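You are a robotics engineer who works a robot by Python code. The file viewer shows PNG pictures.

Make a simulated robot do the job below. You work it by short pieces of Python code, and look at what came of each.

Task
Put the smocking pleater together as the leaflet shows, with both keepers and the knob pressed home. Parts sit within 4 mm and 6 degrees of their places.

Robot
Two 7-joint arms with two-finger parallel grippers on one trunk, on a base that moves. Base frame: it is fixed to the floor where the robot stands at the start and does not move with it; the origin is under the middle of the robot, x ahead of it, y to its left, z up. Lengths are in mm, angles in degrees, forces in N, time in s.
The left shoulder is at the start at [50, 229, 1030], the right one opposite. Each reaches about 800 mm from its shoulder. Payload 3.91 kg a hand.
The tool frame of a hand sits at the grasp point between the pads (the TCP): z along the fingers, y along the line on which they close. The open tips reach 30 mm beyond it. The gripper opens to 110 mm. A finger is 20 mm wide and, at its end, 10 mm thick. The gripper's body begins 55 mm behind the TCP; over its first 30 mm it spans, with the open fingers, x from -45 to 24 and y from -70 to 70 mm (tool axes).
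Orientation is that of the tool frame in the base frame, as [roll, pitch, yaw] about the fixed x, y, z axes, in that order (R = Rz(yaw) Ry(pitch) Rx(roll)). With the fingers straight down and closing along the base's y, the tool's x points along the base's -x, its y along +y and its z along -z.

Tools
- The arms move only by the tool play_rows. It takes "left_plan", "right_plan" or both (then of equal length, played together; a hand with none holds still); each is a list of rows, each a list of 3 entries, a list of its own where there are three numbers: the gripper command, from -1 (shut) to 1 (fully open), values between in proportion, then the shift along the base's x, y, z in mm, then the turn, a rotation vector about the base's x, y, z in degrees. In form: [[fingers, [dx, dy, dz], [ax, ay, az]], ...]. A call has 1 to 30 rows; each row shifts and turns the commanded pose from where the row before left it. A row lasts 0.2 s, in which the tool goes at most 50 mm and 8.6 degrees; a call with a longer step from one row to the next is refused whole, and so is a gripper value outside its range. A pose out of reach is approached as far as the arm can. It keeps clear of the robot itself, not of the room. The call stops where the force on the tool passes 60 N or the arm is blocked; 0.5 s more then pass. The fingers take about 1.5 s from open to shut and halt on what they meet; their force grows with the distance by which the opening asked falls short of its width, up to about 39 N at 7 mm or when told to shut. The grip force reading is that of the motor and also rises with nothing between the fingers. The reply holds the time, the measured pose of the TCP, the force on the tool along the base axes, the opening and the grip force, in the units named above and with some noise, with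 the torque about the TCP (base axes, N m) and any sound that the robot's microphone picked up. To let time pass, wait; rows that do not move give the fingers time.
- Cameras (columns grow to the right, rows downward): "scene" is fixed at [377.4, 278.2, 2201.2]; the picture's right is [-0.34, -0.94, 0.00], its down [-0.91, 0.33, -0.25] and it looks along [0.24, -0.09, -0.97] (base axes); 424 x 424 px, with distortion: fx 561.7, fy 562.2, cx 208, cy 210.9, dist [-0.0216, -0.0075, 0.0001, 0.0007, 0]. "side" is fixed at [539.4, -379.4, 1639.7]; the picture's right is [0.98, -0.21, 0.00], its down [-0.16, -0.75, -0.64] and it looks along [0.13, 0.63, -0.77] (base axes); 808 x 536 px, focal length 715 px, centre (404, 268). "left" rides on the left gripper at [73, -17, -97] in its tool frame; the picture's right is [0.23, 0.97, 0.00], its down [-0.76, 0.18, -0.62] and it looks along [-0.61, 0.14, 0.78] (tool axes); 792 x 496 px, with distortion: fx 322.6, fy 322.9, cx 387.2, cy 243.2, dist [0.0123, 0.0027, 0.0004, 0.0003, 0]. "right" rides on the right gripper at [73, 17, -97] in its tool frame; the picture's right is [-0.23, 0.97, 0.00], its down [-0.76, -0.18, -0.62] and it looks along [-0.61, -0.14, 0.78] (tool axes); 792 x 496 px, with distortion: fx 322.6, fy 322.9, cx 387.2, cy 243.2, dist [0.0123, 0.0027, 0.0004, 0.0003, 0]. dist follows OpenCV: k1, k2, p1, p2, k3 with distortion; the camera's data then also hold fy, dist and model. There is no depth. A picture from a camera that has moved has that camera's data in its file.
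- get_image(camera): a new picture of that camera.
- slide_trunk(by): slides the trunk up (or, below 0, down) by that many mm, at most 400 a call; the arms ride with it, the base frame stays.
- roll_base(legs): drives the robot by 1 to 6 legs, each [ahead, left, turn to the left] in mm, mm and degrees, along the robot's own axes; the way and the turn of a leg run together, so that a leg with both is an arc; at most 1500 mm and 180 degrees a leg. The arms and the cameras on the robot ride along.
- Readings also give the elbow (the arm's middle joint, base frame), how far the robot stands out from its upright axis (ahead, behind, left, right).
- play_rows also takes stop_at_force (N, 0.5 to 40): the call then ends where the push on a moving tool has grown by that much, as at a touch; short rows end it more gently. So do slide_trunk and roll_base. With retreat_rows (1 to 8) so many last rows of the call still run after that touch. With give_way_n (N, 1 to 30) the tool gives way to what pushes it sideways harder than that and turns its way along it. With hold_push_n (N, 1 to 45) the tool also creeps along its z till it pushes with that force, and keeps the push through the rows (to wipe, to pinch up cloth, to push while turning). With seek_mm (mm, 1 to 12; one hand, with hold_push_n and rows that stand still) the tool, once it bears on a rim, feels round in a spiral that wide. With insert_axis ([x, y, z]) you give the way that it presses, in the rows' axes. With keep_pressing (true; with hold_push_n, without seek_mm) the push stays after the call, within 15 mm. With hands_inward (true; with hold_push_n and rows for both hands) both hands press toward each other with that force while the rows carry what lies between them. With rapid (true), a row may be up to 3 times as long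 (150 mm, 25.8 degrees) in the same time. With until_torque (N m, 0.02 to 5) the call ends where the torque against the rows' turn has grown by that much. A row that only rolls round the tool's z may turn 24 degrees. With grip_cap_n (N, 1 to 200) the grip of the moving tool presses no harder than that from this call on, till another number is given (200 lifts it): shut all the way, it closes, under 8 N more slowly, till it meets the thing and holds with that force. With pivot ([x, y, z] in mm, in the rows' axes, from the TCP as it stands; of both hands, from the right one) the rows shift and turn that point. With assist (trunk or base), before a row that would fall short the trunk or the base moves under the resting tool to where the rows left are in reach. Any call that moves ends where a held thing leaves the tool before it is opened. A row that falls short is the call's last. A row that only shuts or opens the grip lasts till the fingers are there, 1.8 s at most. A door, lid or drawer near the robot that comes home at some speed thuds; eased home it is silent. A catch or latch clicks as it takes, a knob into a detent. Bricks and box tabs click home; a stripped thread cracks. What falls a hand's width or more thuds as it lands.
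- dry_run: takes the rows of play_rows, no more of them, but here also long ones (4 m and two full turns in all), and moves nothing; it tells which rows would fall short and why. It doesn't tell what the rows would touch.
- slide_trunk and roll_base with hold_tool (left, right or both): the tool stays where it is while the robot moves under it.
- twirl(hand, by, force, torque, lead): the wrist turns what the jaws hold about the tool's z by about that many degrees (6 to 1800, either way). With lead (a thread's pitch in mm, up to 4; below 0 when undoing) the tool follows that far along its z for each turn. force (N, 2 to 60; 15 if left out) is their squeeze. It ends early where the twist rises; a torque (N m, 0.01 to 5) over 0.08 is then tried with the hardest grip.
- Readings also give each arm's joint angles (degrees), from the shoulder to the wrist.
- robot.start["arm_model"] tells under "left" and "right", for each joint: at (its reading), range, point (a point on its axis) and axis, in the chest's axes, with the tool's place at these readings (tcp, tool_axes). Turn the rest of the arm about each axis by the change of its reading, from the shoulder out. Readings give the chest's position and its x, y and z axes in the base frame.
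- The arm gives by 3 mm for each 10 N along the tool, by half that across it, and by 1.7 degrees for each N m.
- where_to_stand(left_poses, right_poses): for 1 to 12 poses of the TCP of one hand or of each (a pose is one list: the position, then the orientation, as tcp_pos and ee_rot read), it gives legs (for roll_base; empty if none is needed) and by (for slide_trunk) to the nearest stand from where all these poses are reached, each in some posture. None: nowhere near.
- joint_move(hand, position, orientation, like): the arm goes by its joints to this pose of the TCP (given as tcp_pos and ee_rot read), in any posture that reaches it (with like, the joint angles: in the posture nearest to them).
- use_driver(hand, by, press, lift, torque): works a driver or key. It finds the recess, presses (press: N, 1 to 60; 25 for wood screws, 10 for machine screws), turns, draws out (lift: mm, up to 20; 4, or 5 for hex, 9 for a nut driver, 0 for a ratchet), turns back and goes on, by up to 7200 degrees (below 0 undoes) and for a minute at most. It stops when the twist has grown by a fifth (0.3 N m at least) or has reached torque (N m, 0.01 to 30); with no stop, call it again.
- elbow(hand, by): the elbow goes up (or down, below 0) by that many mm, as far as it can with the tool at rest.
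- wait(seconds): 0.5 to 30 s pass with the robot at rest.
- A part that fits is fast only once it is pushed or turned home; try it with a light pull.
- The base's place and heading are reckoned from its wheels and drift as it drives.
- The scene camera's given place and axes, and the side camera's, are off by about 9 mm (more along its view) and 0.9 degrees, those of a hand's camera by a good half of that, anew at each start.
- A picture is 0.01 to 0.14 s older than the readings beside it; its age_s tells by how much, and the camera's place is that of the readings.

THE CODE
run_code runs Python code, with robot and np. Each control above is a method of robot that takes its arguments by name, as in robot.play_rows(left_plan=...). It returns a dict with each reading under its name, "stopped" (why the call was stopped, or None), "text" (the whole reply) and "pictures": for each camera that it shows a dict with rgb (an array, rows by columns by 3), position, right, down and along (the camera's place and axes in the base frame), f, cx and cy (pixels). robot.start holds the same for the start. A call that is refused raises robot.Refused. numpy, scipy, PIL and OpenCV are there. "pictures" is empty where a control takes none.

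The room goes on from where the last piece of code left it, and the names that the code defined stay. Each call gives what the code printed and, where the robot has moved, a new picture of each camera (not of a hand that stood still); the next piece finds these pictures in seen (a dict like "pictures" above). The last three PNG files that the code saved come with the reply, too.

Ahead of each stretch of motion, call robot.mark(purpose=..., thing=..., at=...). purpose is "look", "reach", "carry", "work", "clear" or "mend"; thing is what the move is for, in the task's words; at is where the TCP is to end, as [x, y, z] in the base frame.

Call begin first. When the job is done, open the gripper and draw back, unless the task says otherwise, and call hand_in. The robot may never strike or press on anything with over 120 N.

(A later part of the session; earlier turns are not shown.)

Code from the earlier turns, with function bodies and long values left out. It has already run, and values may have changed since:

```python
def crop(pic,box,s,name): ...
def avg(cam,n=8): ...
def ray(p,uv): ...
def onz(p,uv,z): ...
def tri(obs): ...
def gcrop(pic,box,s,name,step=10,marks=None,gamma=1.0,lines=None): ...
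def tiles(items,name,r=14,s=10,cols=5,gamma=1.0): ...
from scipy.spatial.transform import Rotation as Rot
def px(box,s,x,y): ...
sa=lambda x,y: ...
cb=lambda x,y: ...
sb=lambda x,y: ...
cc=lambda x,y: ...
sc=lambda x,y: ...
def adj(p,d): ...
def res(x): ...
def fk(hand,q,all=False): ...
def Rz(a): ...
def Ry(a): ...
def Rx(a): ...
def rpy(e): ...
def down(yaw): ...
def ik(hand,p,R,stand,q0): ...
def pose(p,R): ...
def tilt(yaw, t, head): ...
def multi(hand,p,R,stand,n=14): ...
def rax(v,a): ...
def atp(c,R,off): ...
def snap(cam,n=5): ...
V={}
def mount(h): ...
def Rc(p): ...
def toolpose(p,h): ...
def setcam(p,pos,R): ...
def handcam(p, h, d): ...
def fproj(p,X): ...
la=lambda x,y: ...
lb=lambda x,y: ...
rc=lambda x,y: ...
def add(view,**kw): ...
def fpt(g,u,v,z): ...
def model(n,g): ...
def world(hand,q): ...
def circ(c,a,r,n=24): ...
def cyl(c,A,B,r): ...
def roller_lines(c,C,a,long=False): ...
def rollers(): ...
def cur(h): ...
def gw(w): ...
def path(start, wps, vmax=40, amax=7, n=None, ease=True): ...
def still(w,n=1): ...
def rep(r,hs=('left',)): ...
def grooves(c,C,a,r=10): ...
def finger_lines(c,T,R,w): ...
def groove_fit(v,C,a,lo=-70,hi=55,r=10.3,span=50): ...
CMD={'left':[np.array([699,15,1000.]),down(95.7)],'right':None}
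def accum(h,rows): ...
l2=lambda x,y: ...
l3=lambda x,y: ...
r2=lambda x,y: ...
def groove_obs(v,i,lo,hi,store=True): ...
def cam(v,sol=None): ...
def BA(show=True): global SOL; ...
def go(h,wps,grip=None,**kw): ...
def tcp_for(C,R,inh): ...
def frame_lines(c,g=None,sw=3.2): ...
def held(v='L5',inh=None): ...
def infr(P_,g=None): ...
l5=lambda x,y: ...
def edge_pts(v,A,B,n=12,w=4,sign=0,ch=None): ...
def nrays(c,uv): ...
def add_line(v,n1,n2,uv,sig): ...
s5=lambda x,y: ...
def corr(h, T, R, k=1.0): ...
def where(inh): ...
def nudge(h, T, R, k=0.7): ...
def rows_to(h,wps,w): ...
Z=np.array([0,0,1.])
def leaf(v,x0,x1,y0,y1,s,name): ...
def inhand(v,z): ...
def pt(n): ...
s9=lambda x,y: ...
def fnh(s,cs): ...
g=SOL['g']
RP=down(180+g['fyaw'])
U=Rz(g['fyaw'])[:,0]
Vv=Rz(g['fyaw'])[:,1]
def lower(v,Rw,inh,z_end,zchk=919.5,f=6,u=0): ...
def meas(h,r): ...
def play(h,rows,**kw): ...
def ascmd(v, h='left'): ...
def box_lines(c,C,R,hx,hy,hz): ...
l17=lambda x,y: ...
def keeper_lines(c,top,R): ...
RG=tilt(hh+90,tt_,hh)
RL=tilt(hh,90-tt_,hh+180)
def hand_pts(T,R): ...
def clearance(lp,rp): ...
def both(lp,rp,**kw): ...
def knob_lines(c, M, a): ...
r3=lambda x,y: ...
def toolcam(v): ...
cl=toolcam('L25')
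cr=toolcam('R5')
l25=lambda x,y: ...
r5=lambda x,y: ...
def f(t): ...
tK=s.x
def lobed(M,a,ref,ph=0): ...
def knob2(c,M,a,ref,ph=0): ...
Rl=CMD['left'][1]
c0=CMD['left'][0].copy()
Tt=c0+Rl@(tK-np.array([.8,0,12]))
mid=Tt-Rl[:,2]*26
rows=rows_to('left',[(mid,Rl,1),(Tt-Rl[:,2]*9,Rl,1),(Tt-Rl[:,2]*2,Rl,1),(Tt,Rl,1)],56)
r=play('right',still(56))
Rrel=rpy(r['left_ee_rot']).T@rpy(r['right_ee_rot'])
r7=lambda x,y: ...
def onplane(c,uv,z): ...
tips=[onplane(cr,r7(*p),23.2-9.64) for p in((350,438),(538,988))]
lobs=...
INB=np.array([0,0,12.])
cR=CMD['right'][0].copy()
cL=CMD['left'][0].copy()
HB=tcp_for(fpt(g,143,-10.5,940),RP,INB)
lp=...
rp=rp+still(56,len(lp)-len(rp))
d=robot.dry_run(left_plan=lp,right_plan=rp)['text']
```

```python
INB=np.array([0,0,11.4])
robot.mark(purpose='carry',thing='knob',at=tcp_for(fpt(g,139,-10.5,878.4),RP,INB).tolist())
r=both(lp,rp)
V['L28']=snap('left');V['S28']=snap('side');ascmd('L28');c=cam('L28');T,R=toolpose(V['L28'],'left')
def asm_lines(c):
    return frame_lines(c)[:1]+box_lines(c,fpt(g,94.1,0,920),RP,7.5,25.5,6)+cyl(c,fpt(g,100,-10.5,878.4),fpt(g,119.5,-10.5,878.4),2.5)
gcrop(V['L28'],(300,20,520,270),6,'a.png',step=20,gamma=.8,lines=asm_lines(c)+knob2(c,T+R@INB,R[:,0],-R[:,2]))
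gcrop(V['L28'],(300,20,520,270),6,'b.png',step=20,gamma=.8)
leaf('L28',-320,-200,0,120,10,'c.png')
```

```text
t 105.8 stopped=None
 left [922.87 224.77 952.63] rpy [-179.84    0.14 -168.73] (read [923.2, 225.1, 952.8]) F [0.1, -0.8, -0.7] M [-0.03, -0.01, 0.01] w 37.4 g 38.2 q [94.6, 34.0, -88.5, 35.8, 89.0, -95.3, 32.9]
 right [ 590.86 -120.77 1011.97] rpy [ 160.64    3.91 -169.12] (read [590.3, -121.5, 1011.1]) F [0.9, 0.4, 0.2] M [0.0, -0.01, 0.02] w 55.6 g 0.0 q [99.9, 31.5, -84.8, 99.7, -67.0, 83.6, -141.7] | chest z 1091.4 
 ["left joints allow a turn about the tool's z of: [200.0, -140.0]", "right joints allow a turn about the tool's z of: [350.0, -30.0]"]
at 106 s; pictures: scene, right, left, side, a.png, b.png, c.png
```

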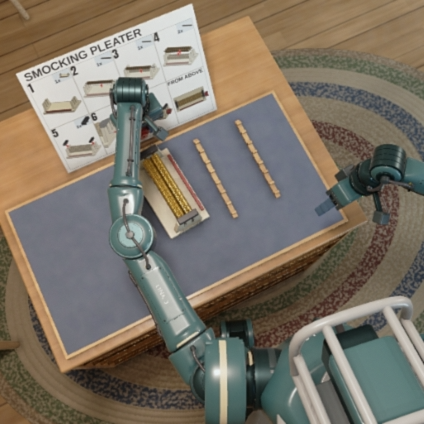

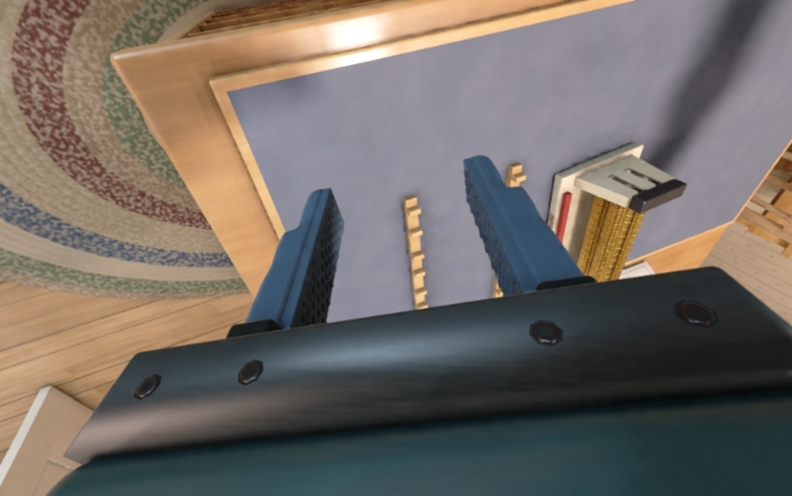

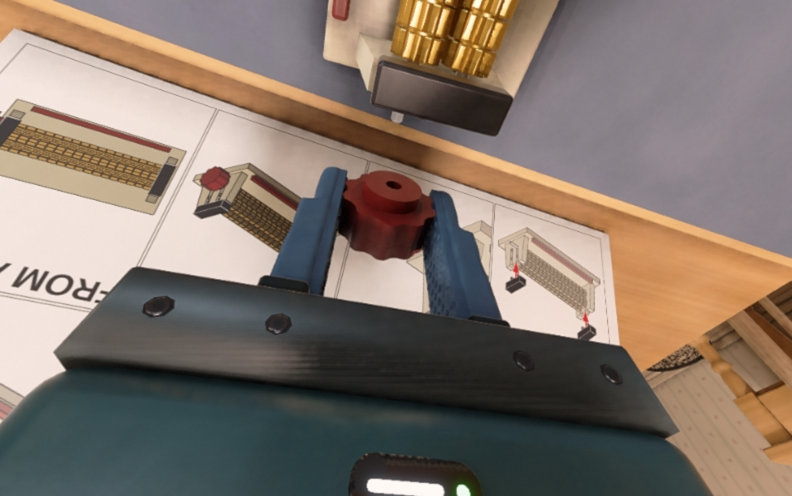

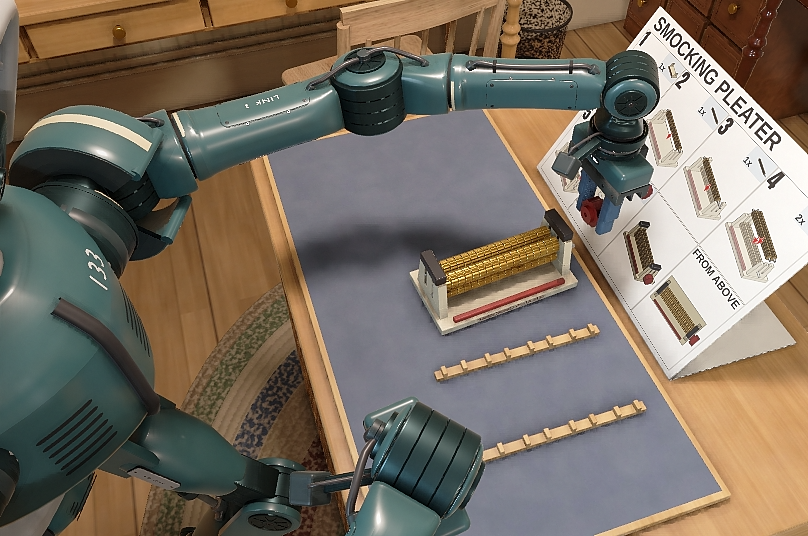

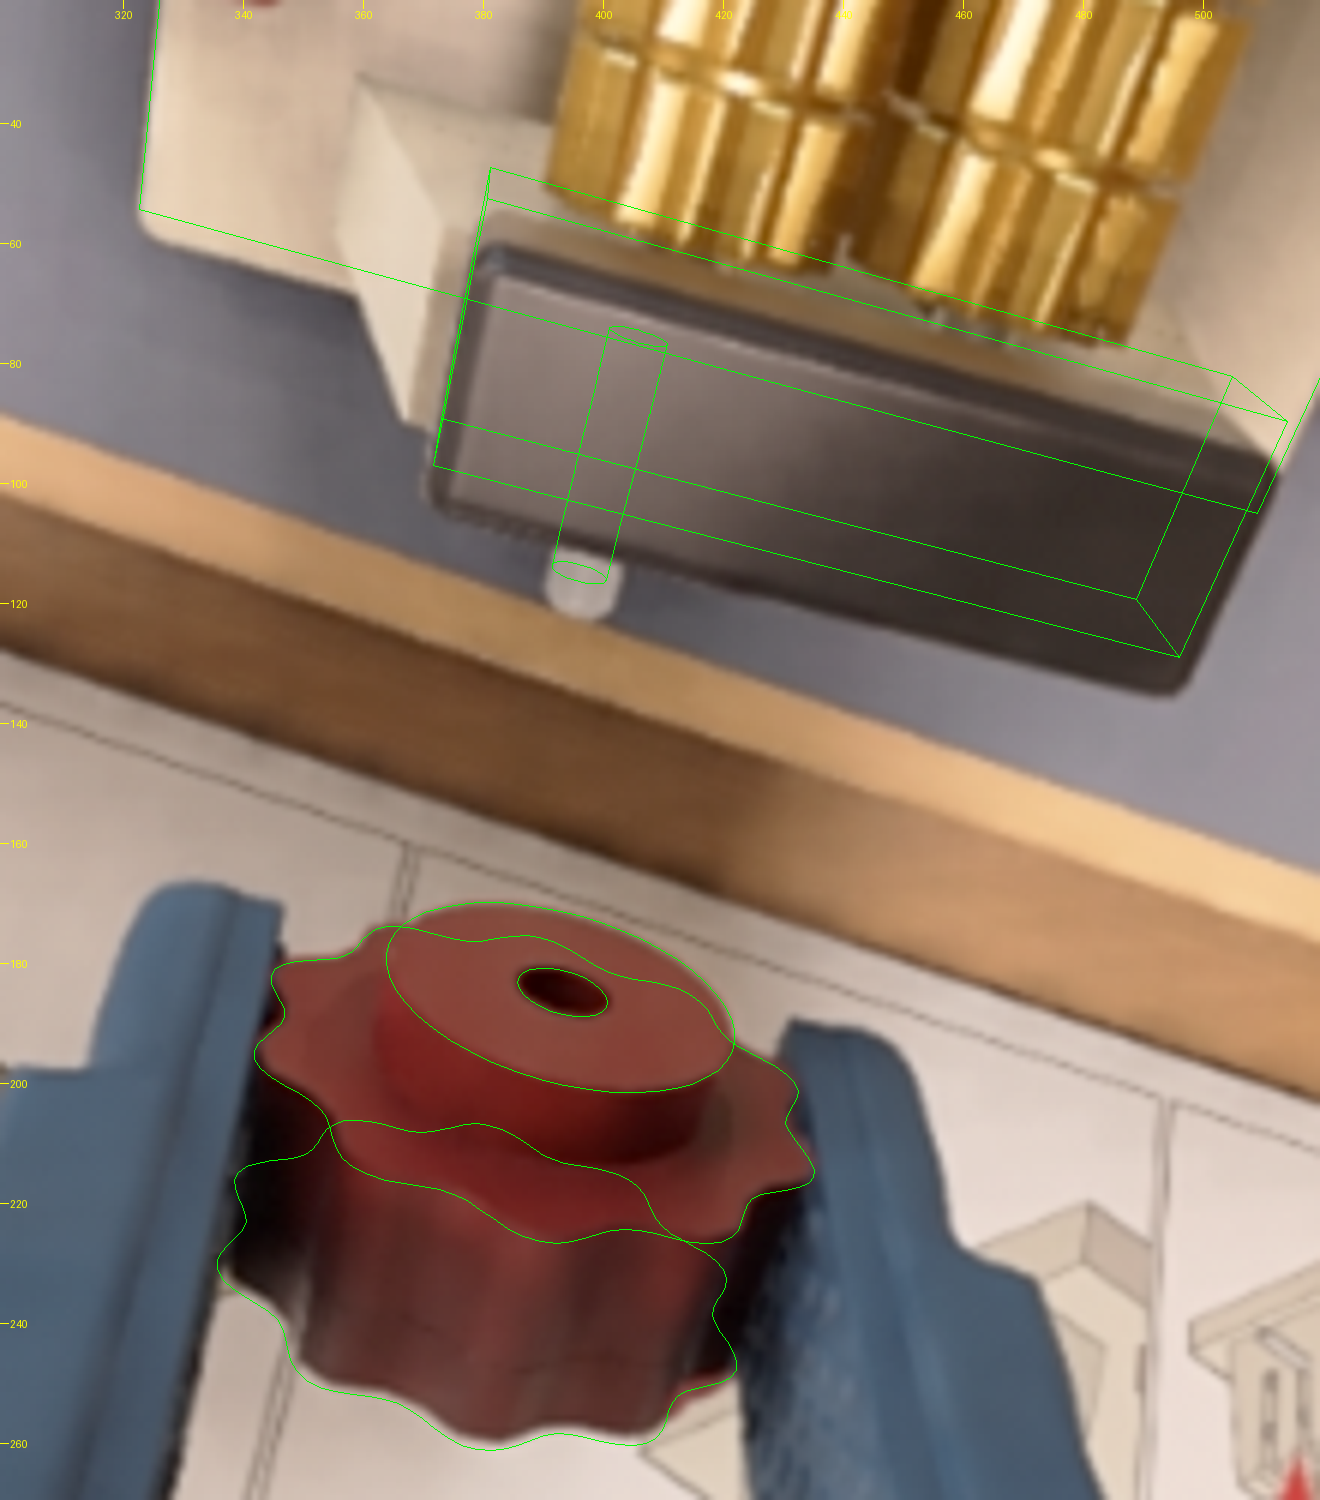

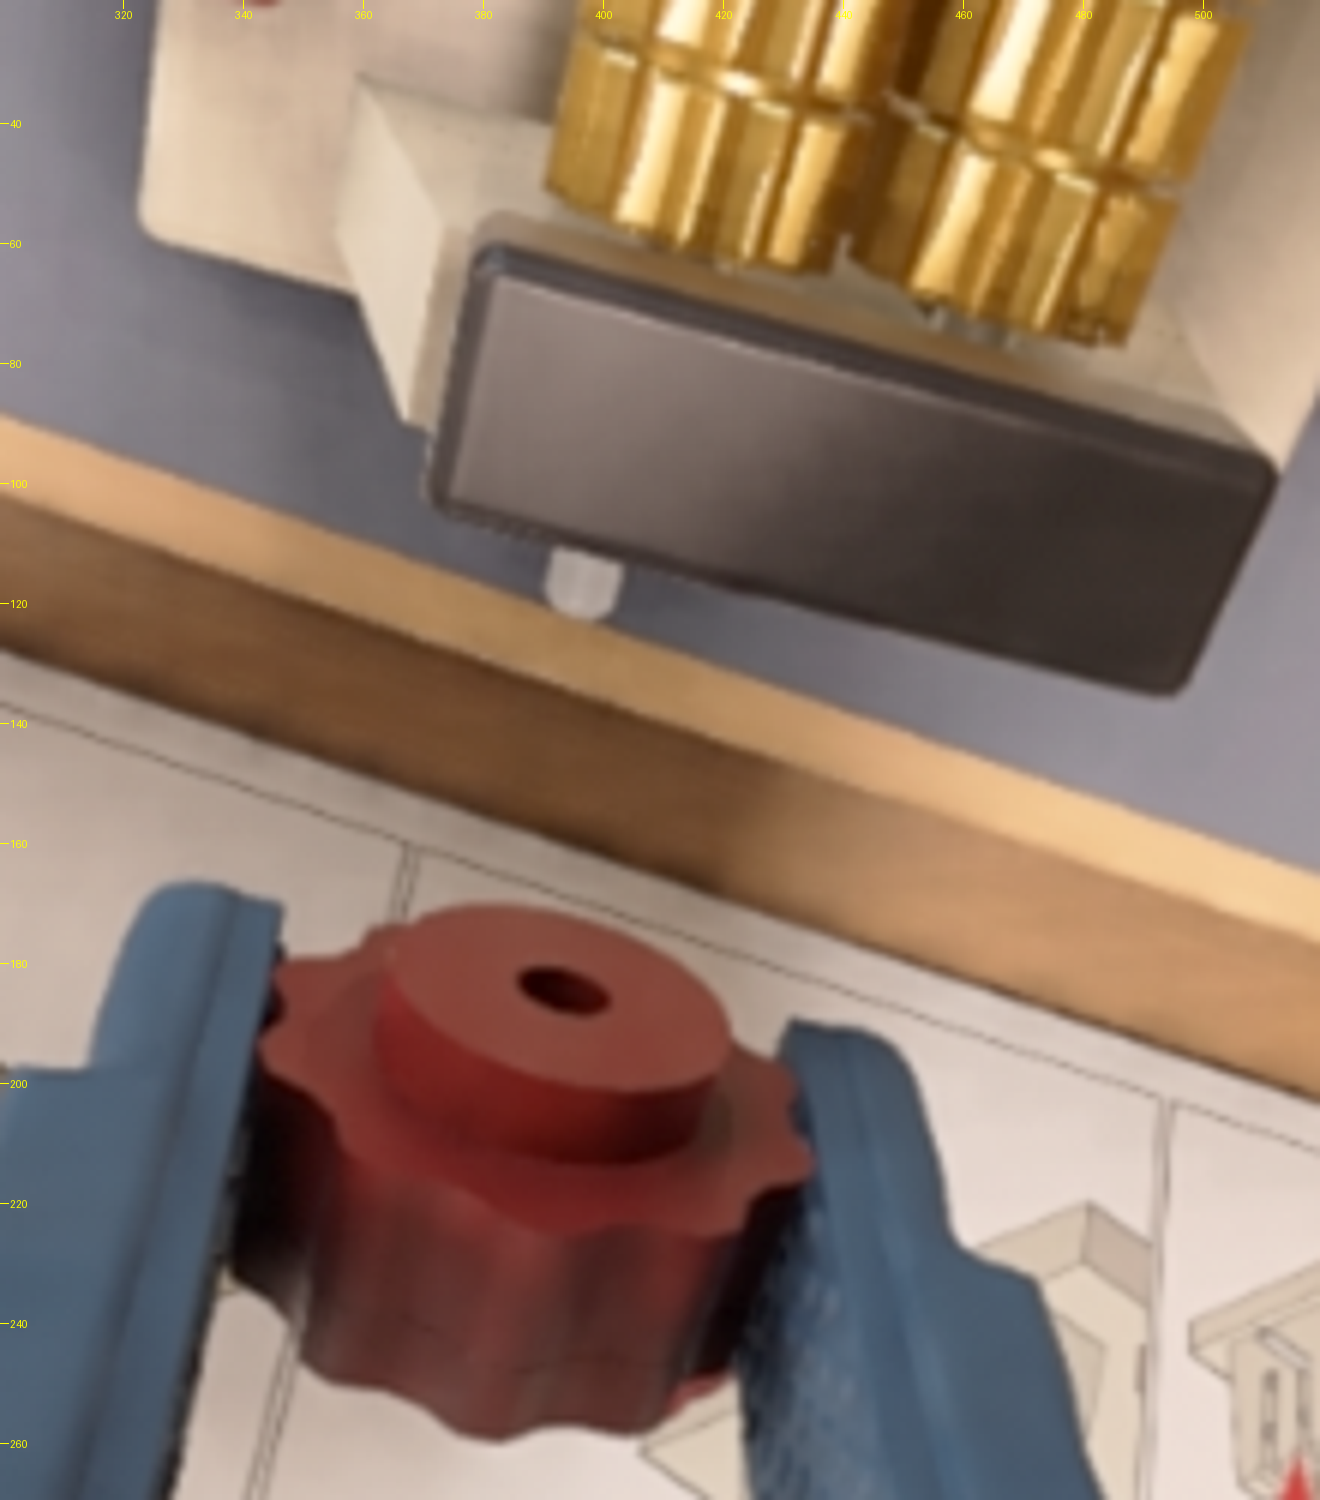

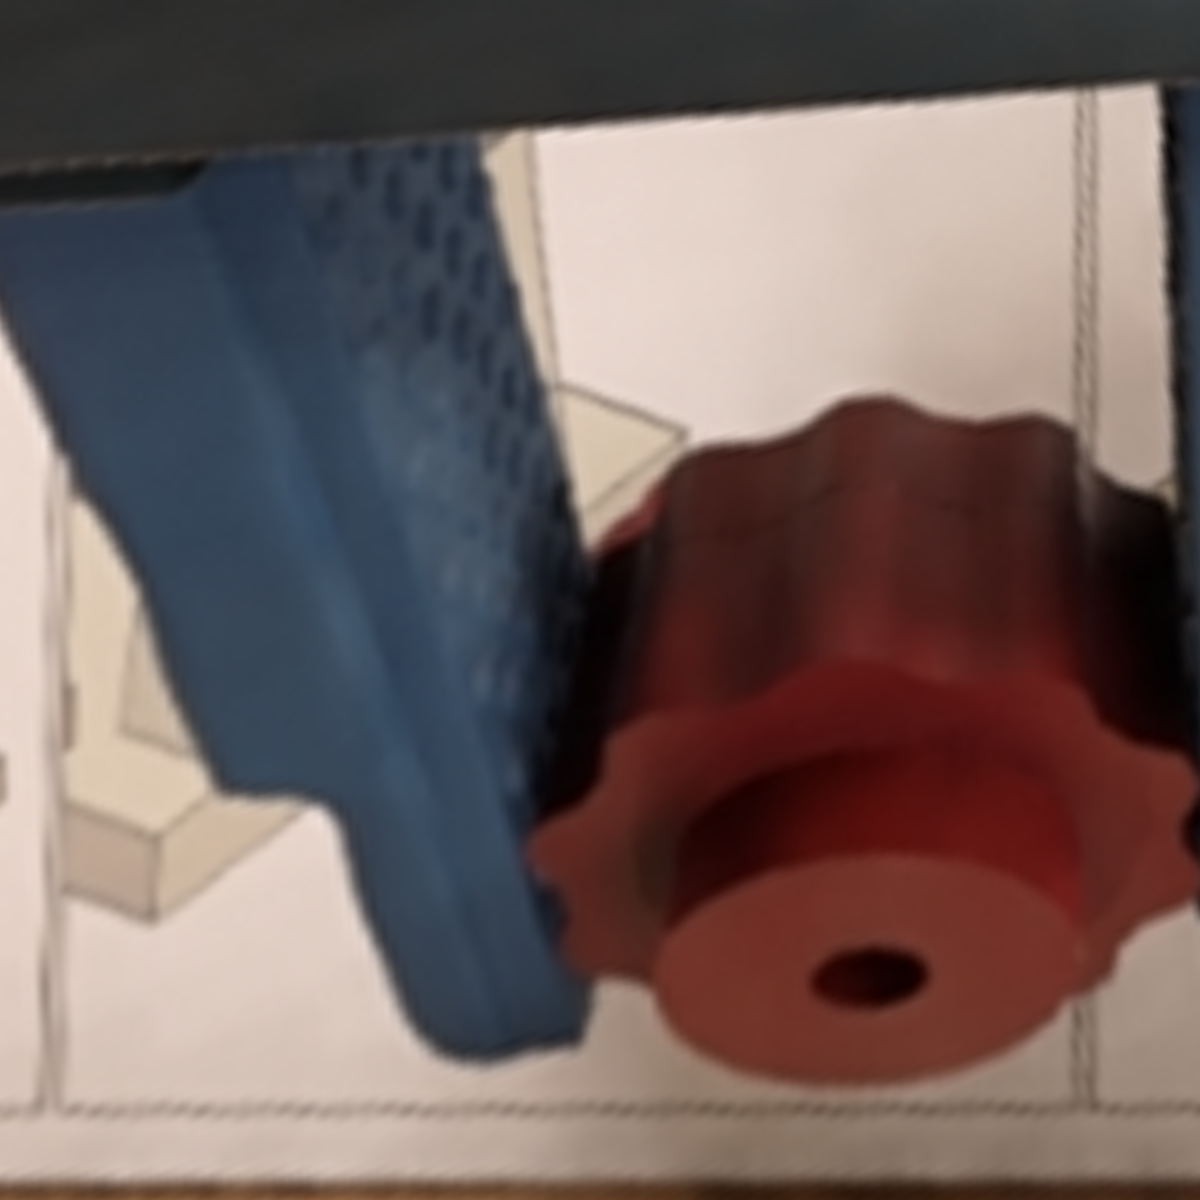

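```python
def keeper_meas(v,ztop=926.0):
    c=cam(v);out={}
    for nm,A,B in(('front',(90,-25.5),(98,-25.5)),('rear',(90,25.5),(98,25.5)),('far',(101.6,-2),(101.6,20))):
        A=np.array(A,float);B=np.array(B,float)
        if nm!='far':A[0]+=2;B[0]+=2
        else: A[0]+=1.5;B[0]+=1.5
        uv,d=edge_pts(v,fpt(g,*A,ztop-1),fpt(g,*B,ztop-1),6,w=9)
        P_=np.array([infr(onz(c,u,ztop-1)) for u in uv]);out[nm]=np.median(P_[:,0 if nm=='far' else 1]);print(' ',nm,P_[:,0 if nm=='far' else 1])
    print(' centre v',(out['front']+out['rear'])/2,'length',out['rear']-out['front'],'far u',out['far']);return out
m1=keeper_meas('L28')
l28=lambda x,y:px((300,20),6,x,y);c=cam('L28')
print('shaft edges',[infr(onz(c,l28(*p),878.4)) for p in((549,562),(624,578),(545,590),(619,603),(582,621))])
Tt=CMD['left'][0]+.8*Vv;Tt[2]=878.4+11.4
r=go('left',[(Tt,RP,0)],n=5)
V['L29']=snap('left');V['S29']=snap('side');ascmd('L29');c=cam('L29');T,R=toolpose(V['L29'],'left')
m2=keeper_meas('L29')
gcrop(V['L29'],(270,0,650,280),4,'a.png',step=20,gamma=.8,lines=asm_lines(c)+knob2(c,T+R@INB,R[:,0],-R[:,2]))
c=cam('S29');gcrop(V['S29'],(530,195,620,290),12,'b.png',gamma=.8,lines=knob2(c,T+R@INB,R[:,0],-R[:,2])[2:]+cyl(c,fpt(g,100,-10.5,878.4),fpt(g,119.5,-10.5,878.4),2.5))
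gcrop(V['S29'],(530,195,620,290),12,'c.png',gamma=.8)
```

```text
front [-27.73 -25.75 -25.77 -25.76 -28.54 -25.65]
  rear [27.25 27.24 27.23 27.22 27.22 27.25]
  far [104.69 104.76 104.71 104.73 104.76 104.79]
 centre v 0.7348292831179695 length 53.00223622894325 far u 104.74455961818252
shaft edges [array([119.23, -13.34, 878.4 ]), array([118.98,  -6.5 , 878.4 ]), array([121.67, -13.1 , 878.4 ]), array([121.19,  -6.36, 878.4 ]), array([123.52,  -9.19, 878.4 ])]
t 107.1 stopped=None
 left [924.37 224.36 888.91] rpy [-179.99    0.09 -168.75] (read [924.6, 226.0, 890.8]) F [0.2, 0.1, -0.5] M [0.0, 0.0, 0.01] w 37.4 g 39.3 q [89.2, 34.3, -91.6, 36.3, 91.3, -88.1, 33.0] | chest z 1092.2 
 ["left joints allow a turn about the tool's z of: [200.0, -140.0]"]
 cmd [924.75 225.75 889.8 ] [ 180.      0.   -168.82] 5 rows
  front [-26.91 -26.91 -24.9  -24.89 -24.92 -24.86]
  rear [23.85 24.45 24.84 26.6  25.4  23.51]
  far [104.43 104.59 104.65 104.6  104.6  104.57]
 centre v -0.1309075525756782 length 49.56100027851781 far u 104.59599890783477
at 107 s; pictures: scene, left, side, a.png, b.png, c.png
```

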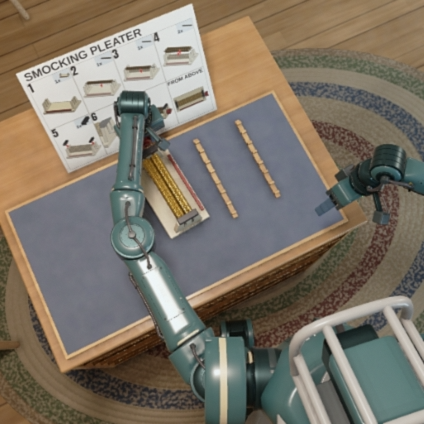

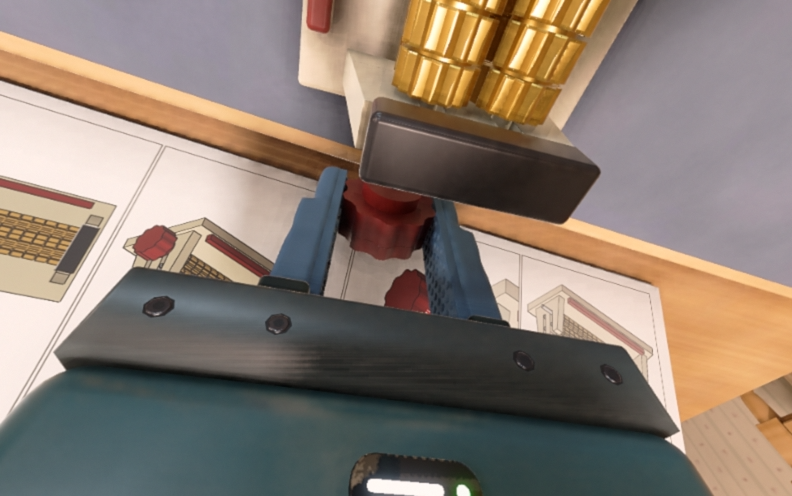

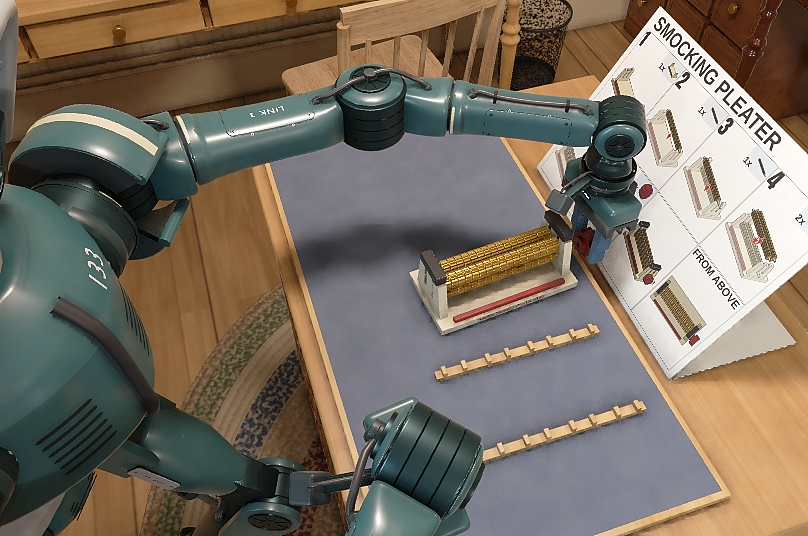

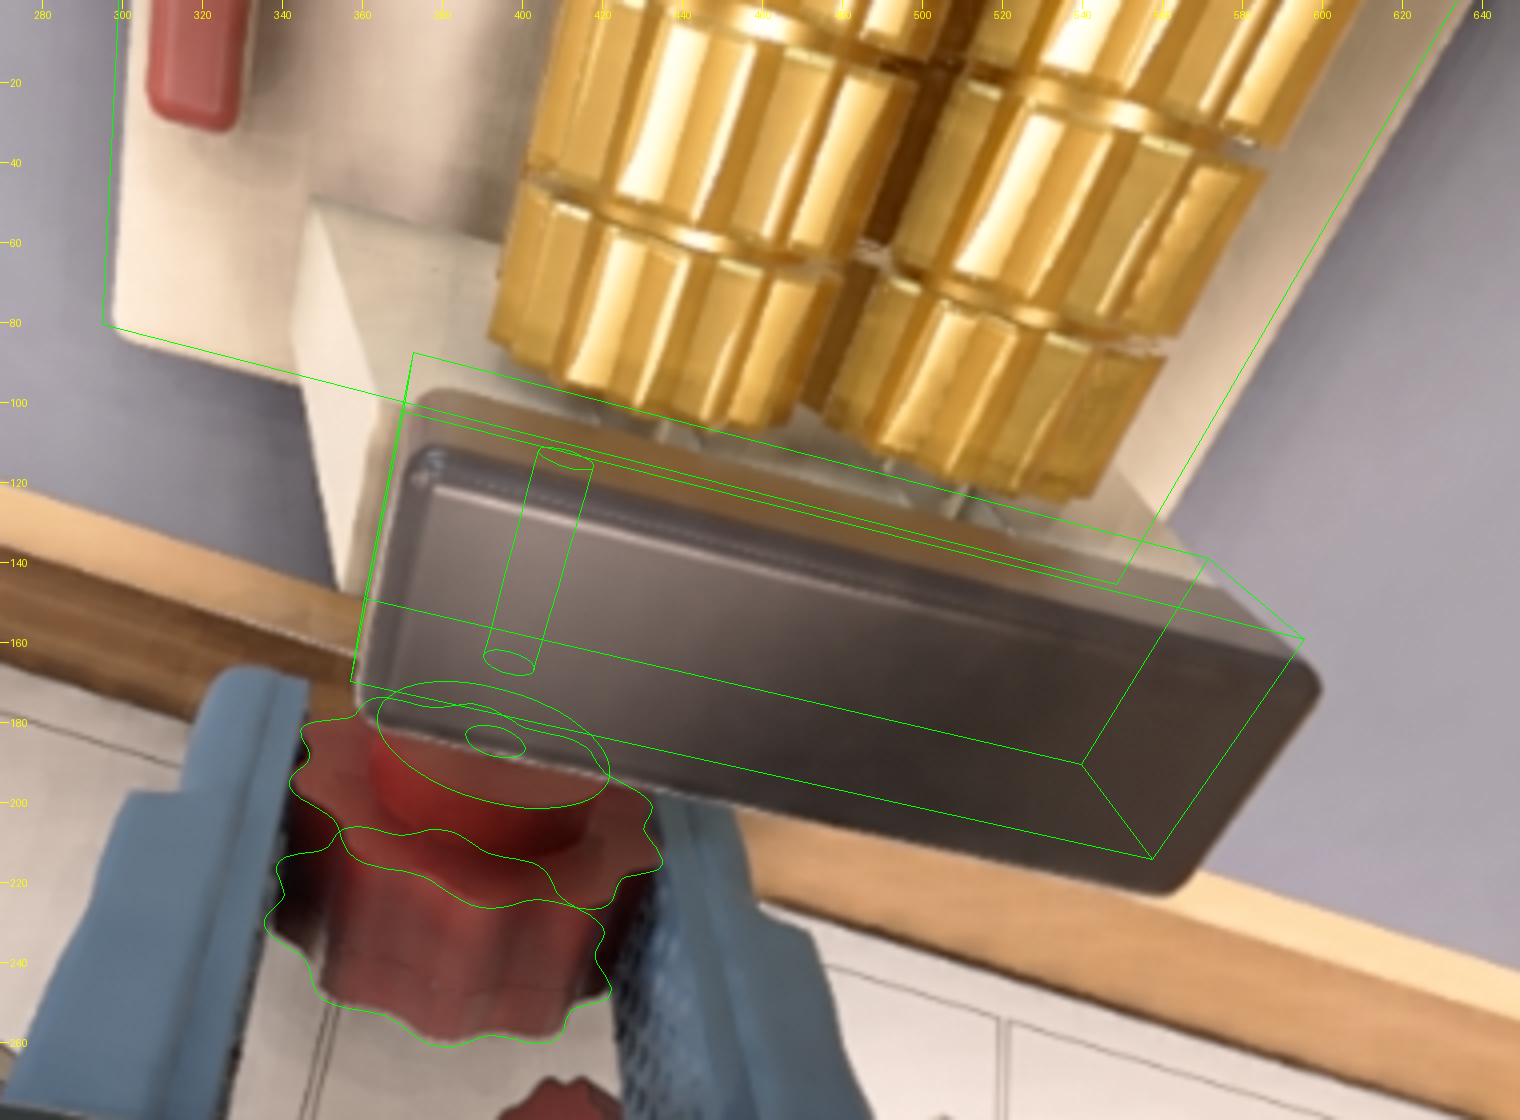

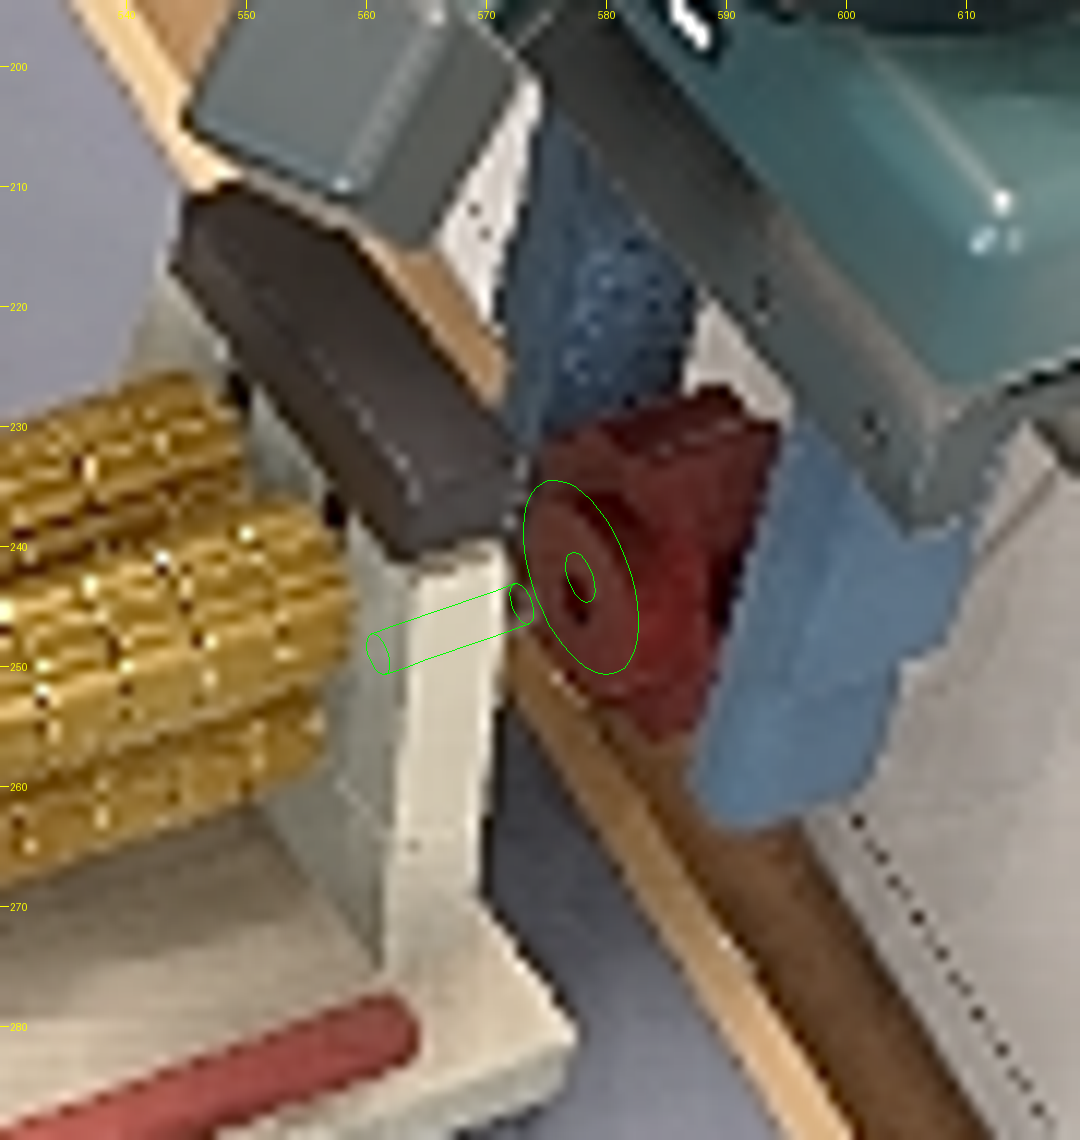

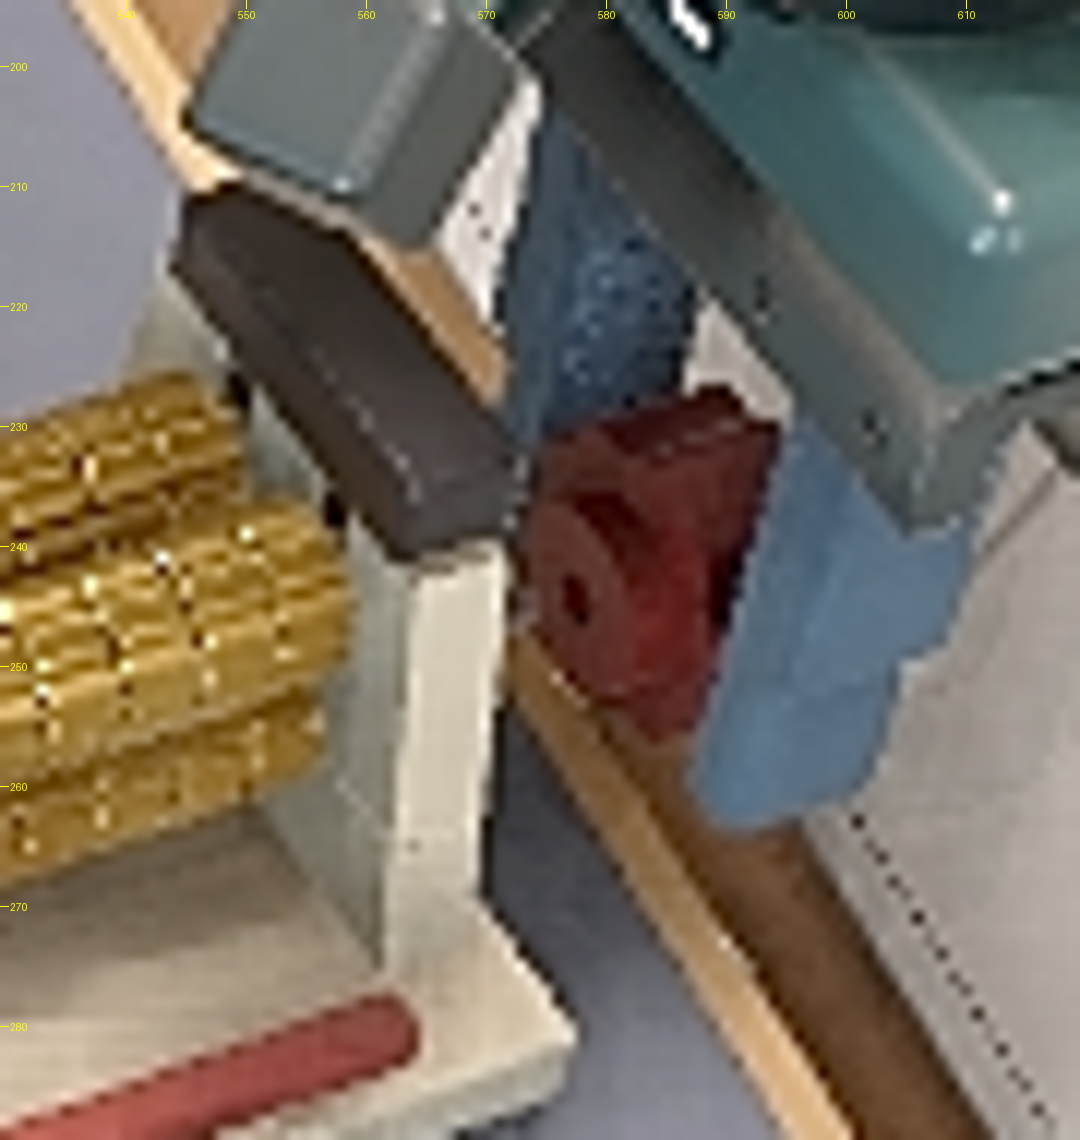

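```python
V['S30']=snap('side',n=9); V['L30']=snap('left',n=7); V['C30']=snap('scene',n=7)
from PIL import Image
import cv2
def sv(img,name): Image.fromarray(np.clip(img,0,255).astype(np.uint8)).save(name)
s=V['S30']['rgb']
c=s[205:285,535:625]
sv(cv2.resize(c.astype(np.float32),None,fx=11,fy=11,interpolation=cv2.INTER_CUBIC),'s30.png')
sv(cv2.resize(V['L30']['rgb'].astype(np.float32),None,fx=1.6,fy=1.6,interpolation=cv2.INTER_CUBIC),'l30.png')
print(V['L30']['position'],V['L30']['spread'])
```

```text
[856.2 193.6 986. ] [0. 0. 0.]
at 107 s; pictures: s30.png, l30.png
```

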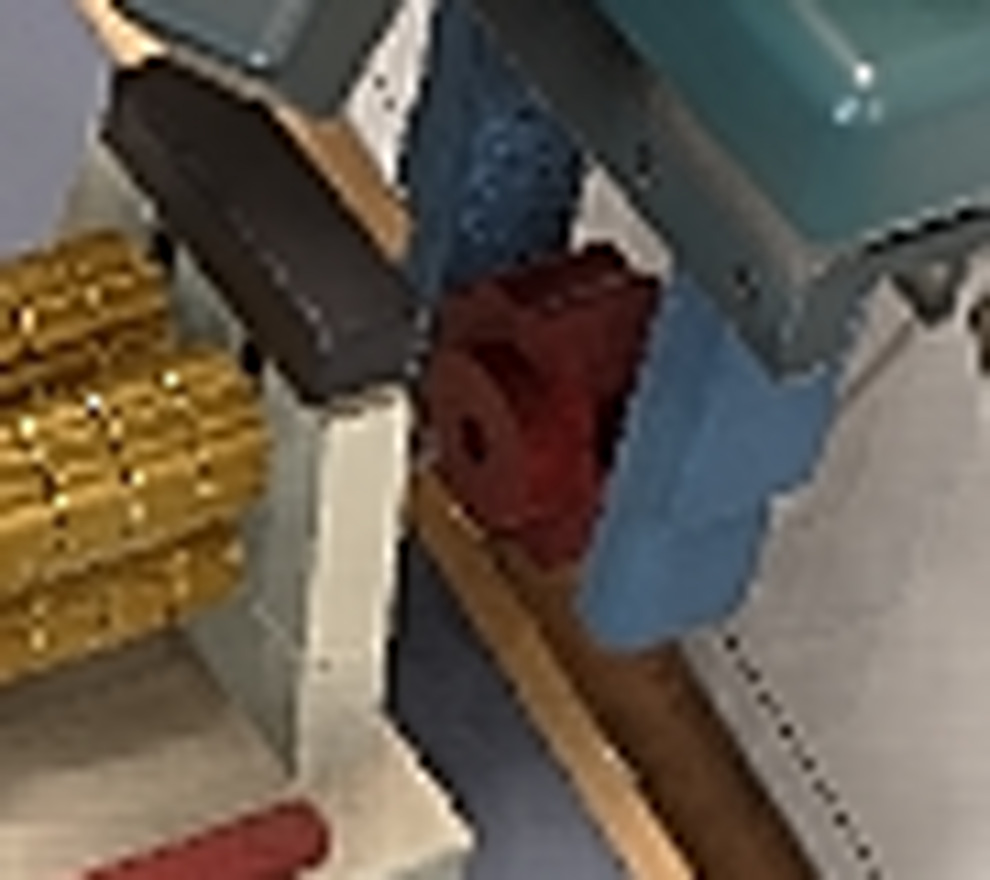

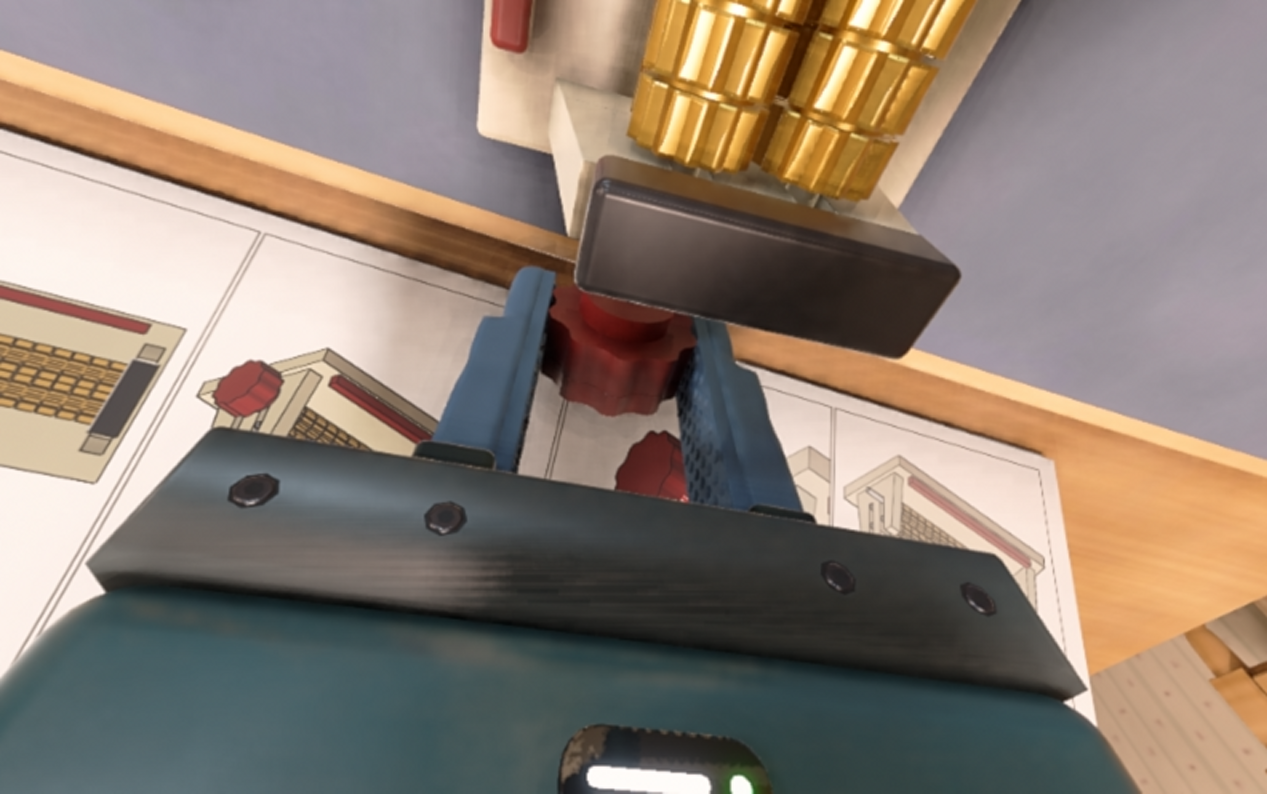

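```python
cs=cam(V['S30'])
for u in [100,110,119.5,125.7]:
    print(u, fproj(cs,fpt(g,u,-10.5,878.4)))
p0=np.array(fproj(cs,fpt(g,125.7,-10.5,878.4))).ravel()
print('dv',np.array(fproj(cs,fpt(g,125.7,-9.5,878.4))).ravel()-p0,'dz',np.array(fproj(cs,fpt(g,125.7,-10.5,879.4))).ravel()-p0,'du',np.array(fproj(cs,fpt(g,126.7,-10.5,878.4))).ravel()-p0)
s=V['S30']['rgb'].astype(np.float32)
c=s[230:260,562:594]
c=255*(c/255)**0.55
c=cv2.resize(c,None,fx=30,fy=30,interpolation=cv2.INTER_CUBIC)
c=np.clip(c,0,255).astype(np.uint8).copy()
def P(uv): 
    uv=np.array(uv).ravel(); return (int((uv[0]-562+.5)*30),int((uv[1]-230+.5)*30))
cv2.line(c,P(fproj(cs,fpt(g,100,-10.5,878.4))),P(fproj(cs,fpt(g,140,-10.5,878.4))),(0,255,0),1)
cv2.circle(c,P(fproj(cs,fpt(g,119.5,-10.5,878.4))),5,(0,255,255),1)
sv(c,'s30.png')
np.set_printoptions(linewidth=200)
print(s[240:250,569:582,0].astype(int)); print(s[240:250,569:582,1].astype(int))
```

```text
100 [[561.02 249.02]]
110 [[567.17 246.86]]
119.5 [[572.98 244.82]]
125.7 [[576.76 243.5 ]]
dv [-0.38 -0.49] dz [ 0.13 -0.47] du [ 0.61 -0.21]
[[113 161 133  27  54  67  71  72  69  74  78  56  40]
 [113 124 213  57  36  65  63  63  71  73  74  79  44]
 [190 224 245 114  30  65  67  70  64  77  73  76  62]
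 [210 209 235 114  40  61  64  63  27  52  77  74  81]
 [203 206 243  46  72  82  61  73  36  38  78  73  77]
 [203 207 247  33  58  80  65  68  35  37  59  73  78]
 [203 208 219  63  93  98  57  69  56  19  66  72  77]
 [205 209 223  95 108  54  59  61  64  61  72  70  76]
 [204 210 226  65  88  92  43  67  64  70  69  71  75]
 [204 217 196  73  94 103  77  61  63  69  69  76  75]]
[[102 151 125  18  37  39  37  37  34  38  42  21   5]
 [ 99 110 201  44  15  35  30  29  36  37  38  43   7]
 [176 211 232  99   8  36  35  36  30  41  37  38  23]
 [198 197 223  99  19  34  33  30   0  16  40  36  40]
 [192 195 231  31  52  57  30  40   2   3  42  34  36]
 [192 196 235  18  40  55  34  34   2   4  24  35  36]
 [192 197 206  47  74  73  27  36  23   0  31  33  34]
 [194 198 209  76  85  27  28  28  30  26  35  30  32]
 [193 198 209  41  60  62  11  33  28  32  30  29  31]
 [193 204 177  47  63  70  44  27  26  30  27  33  30]]
at 107 s; pictures: s30.png
```

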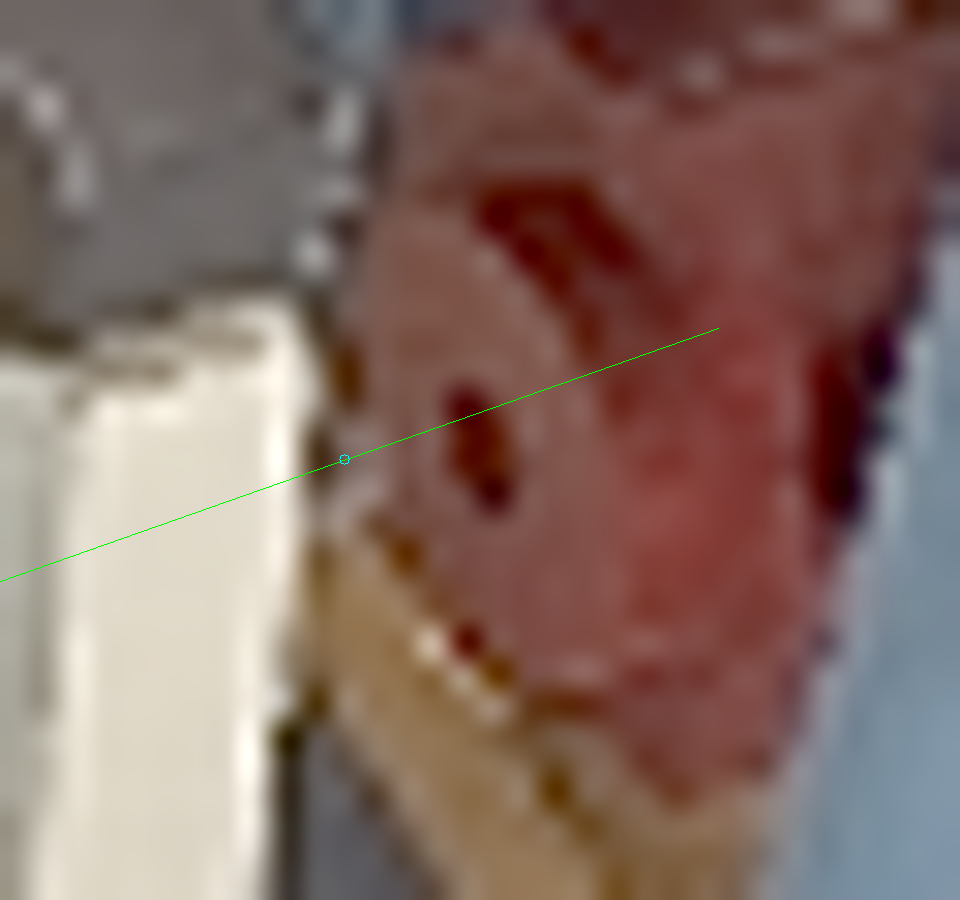

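```python
T0=CMD['left'][0].copy()
robot.mark(purpose='work',thing='knob',at=list(map(float,T0-23*U+1.2*Z)))
T1=T0-2.5*U+0.3*Vv+1.2*Z
T2=T1-16*U
rows=rows_to('left',[(T1,RP,2),(T2,RP,10)],0)
print(rows[0],rows[-1])
```

```text
[-1.0, [-1.2553657938929064, -0.09516681944693062, 0.6000000000000227], [-9.027290848272366e-16, 8.38034931295638e-16, 1.0212383271101486e-14]] [-1.0, [-1.56964766632085, -0.31017124885056546, 0.0], [0.0, 0.0, 0.0]]
at 107 s; pictures: none, as the robot has not moved
```

```python
r=play('left',rows,stop_at_force=4)
print(r['stopped']); print(infr(CMD['left'][0]))
print(r['text'])
```

```text
t 109.2 stopped=stopped in row 8 (left hand): the force on the tool changed by as much as was asked; the commanded pose now lies on the row's line, as far along as the tool got
 left [915.43 223.89 892.01] rpy [-179.93    0.26 -168.86] (read [915.8, 224.8, 893.7]) F [-0.7, -0.3, -0.2] M [-0.04, 0.02, -0.01] w 37.4 g 39.1 q [89.3, 36.9, -91.3, 42.0, 91.0, -88.3, 36.0] | chest z 1092.2 
 ["left joints allow a turn about the tool's z of: [200.0, -130.0]", "stopped in row 8 (left hand): the force on the tool changed by as much as was asked; the commanded pose now lies on the row's line, as far along as the tool got"]
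 cmd [915.63 224.25 891.  ] [-180.      0.   -168.82]
stopped in row 8 (left hand): the force on the tool changed by as much as was asked; the commanded pose now lies on the row's line, as far along as the tool got
[133.76  -9.4  891.  ]
t: 109.2
left_tcp_pos: [915.8, 224.8, 893.7]
left_ee_rot: [-179.9, 0.1, -168.9]
left_contact_force: [-0.7, -0.3, -0.2]
left_ft_torque: [-0.04, 0.02, -0.01]
left_gripper_width: 37.4
left_grasp_force: 39.1
left_joint angles: [89.3, 36.9, -91.3, 42.0, 91.0, -88.3, 36.0]
left_elbow: [634.4, 331.1, 1090.2]
right_tcp_pos: [590.2, -121.5, 1011.1]
right_ee_rot: [160.5, 3.8, -169.0]
right_contact_force: [0.3, 0.3, -1.0]
right_ft_torque: [0.01, 0.0, 0.03]
right_gripper_width: 55.6
right_grasp_force: 0.0
right_joint angles: [100.5, 31.5, -85.9, 99.8, -66.5, 82.8, -142.0]
right_elbow: [385.2, -400.4, 1145.9]
left joints allow a turn about the tool's z of: [200.0, -130.0]
trunk travel left (down, up): [-313.0, 190.0]
robot x, y, heading: [210.1, 58.3, -19.6]
stands out: [660.0, 295.0, 457.0, 434.0]
chest position: [208.8, 62.3, 1092.2]
chest axes: [[0.9409, -0.3386, 0.0001], [0.3386, 0.9409, 0.0], [-0.0001, 0.0, 1.0]]
stopped in row 8 (left hand): the force on the tool changed by as much as was asked; the commanded pose now lies on the row's line, as far along as the tool got
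at 109 s; pictures: scene, left, side
```

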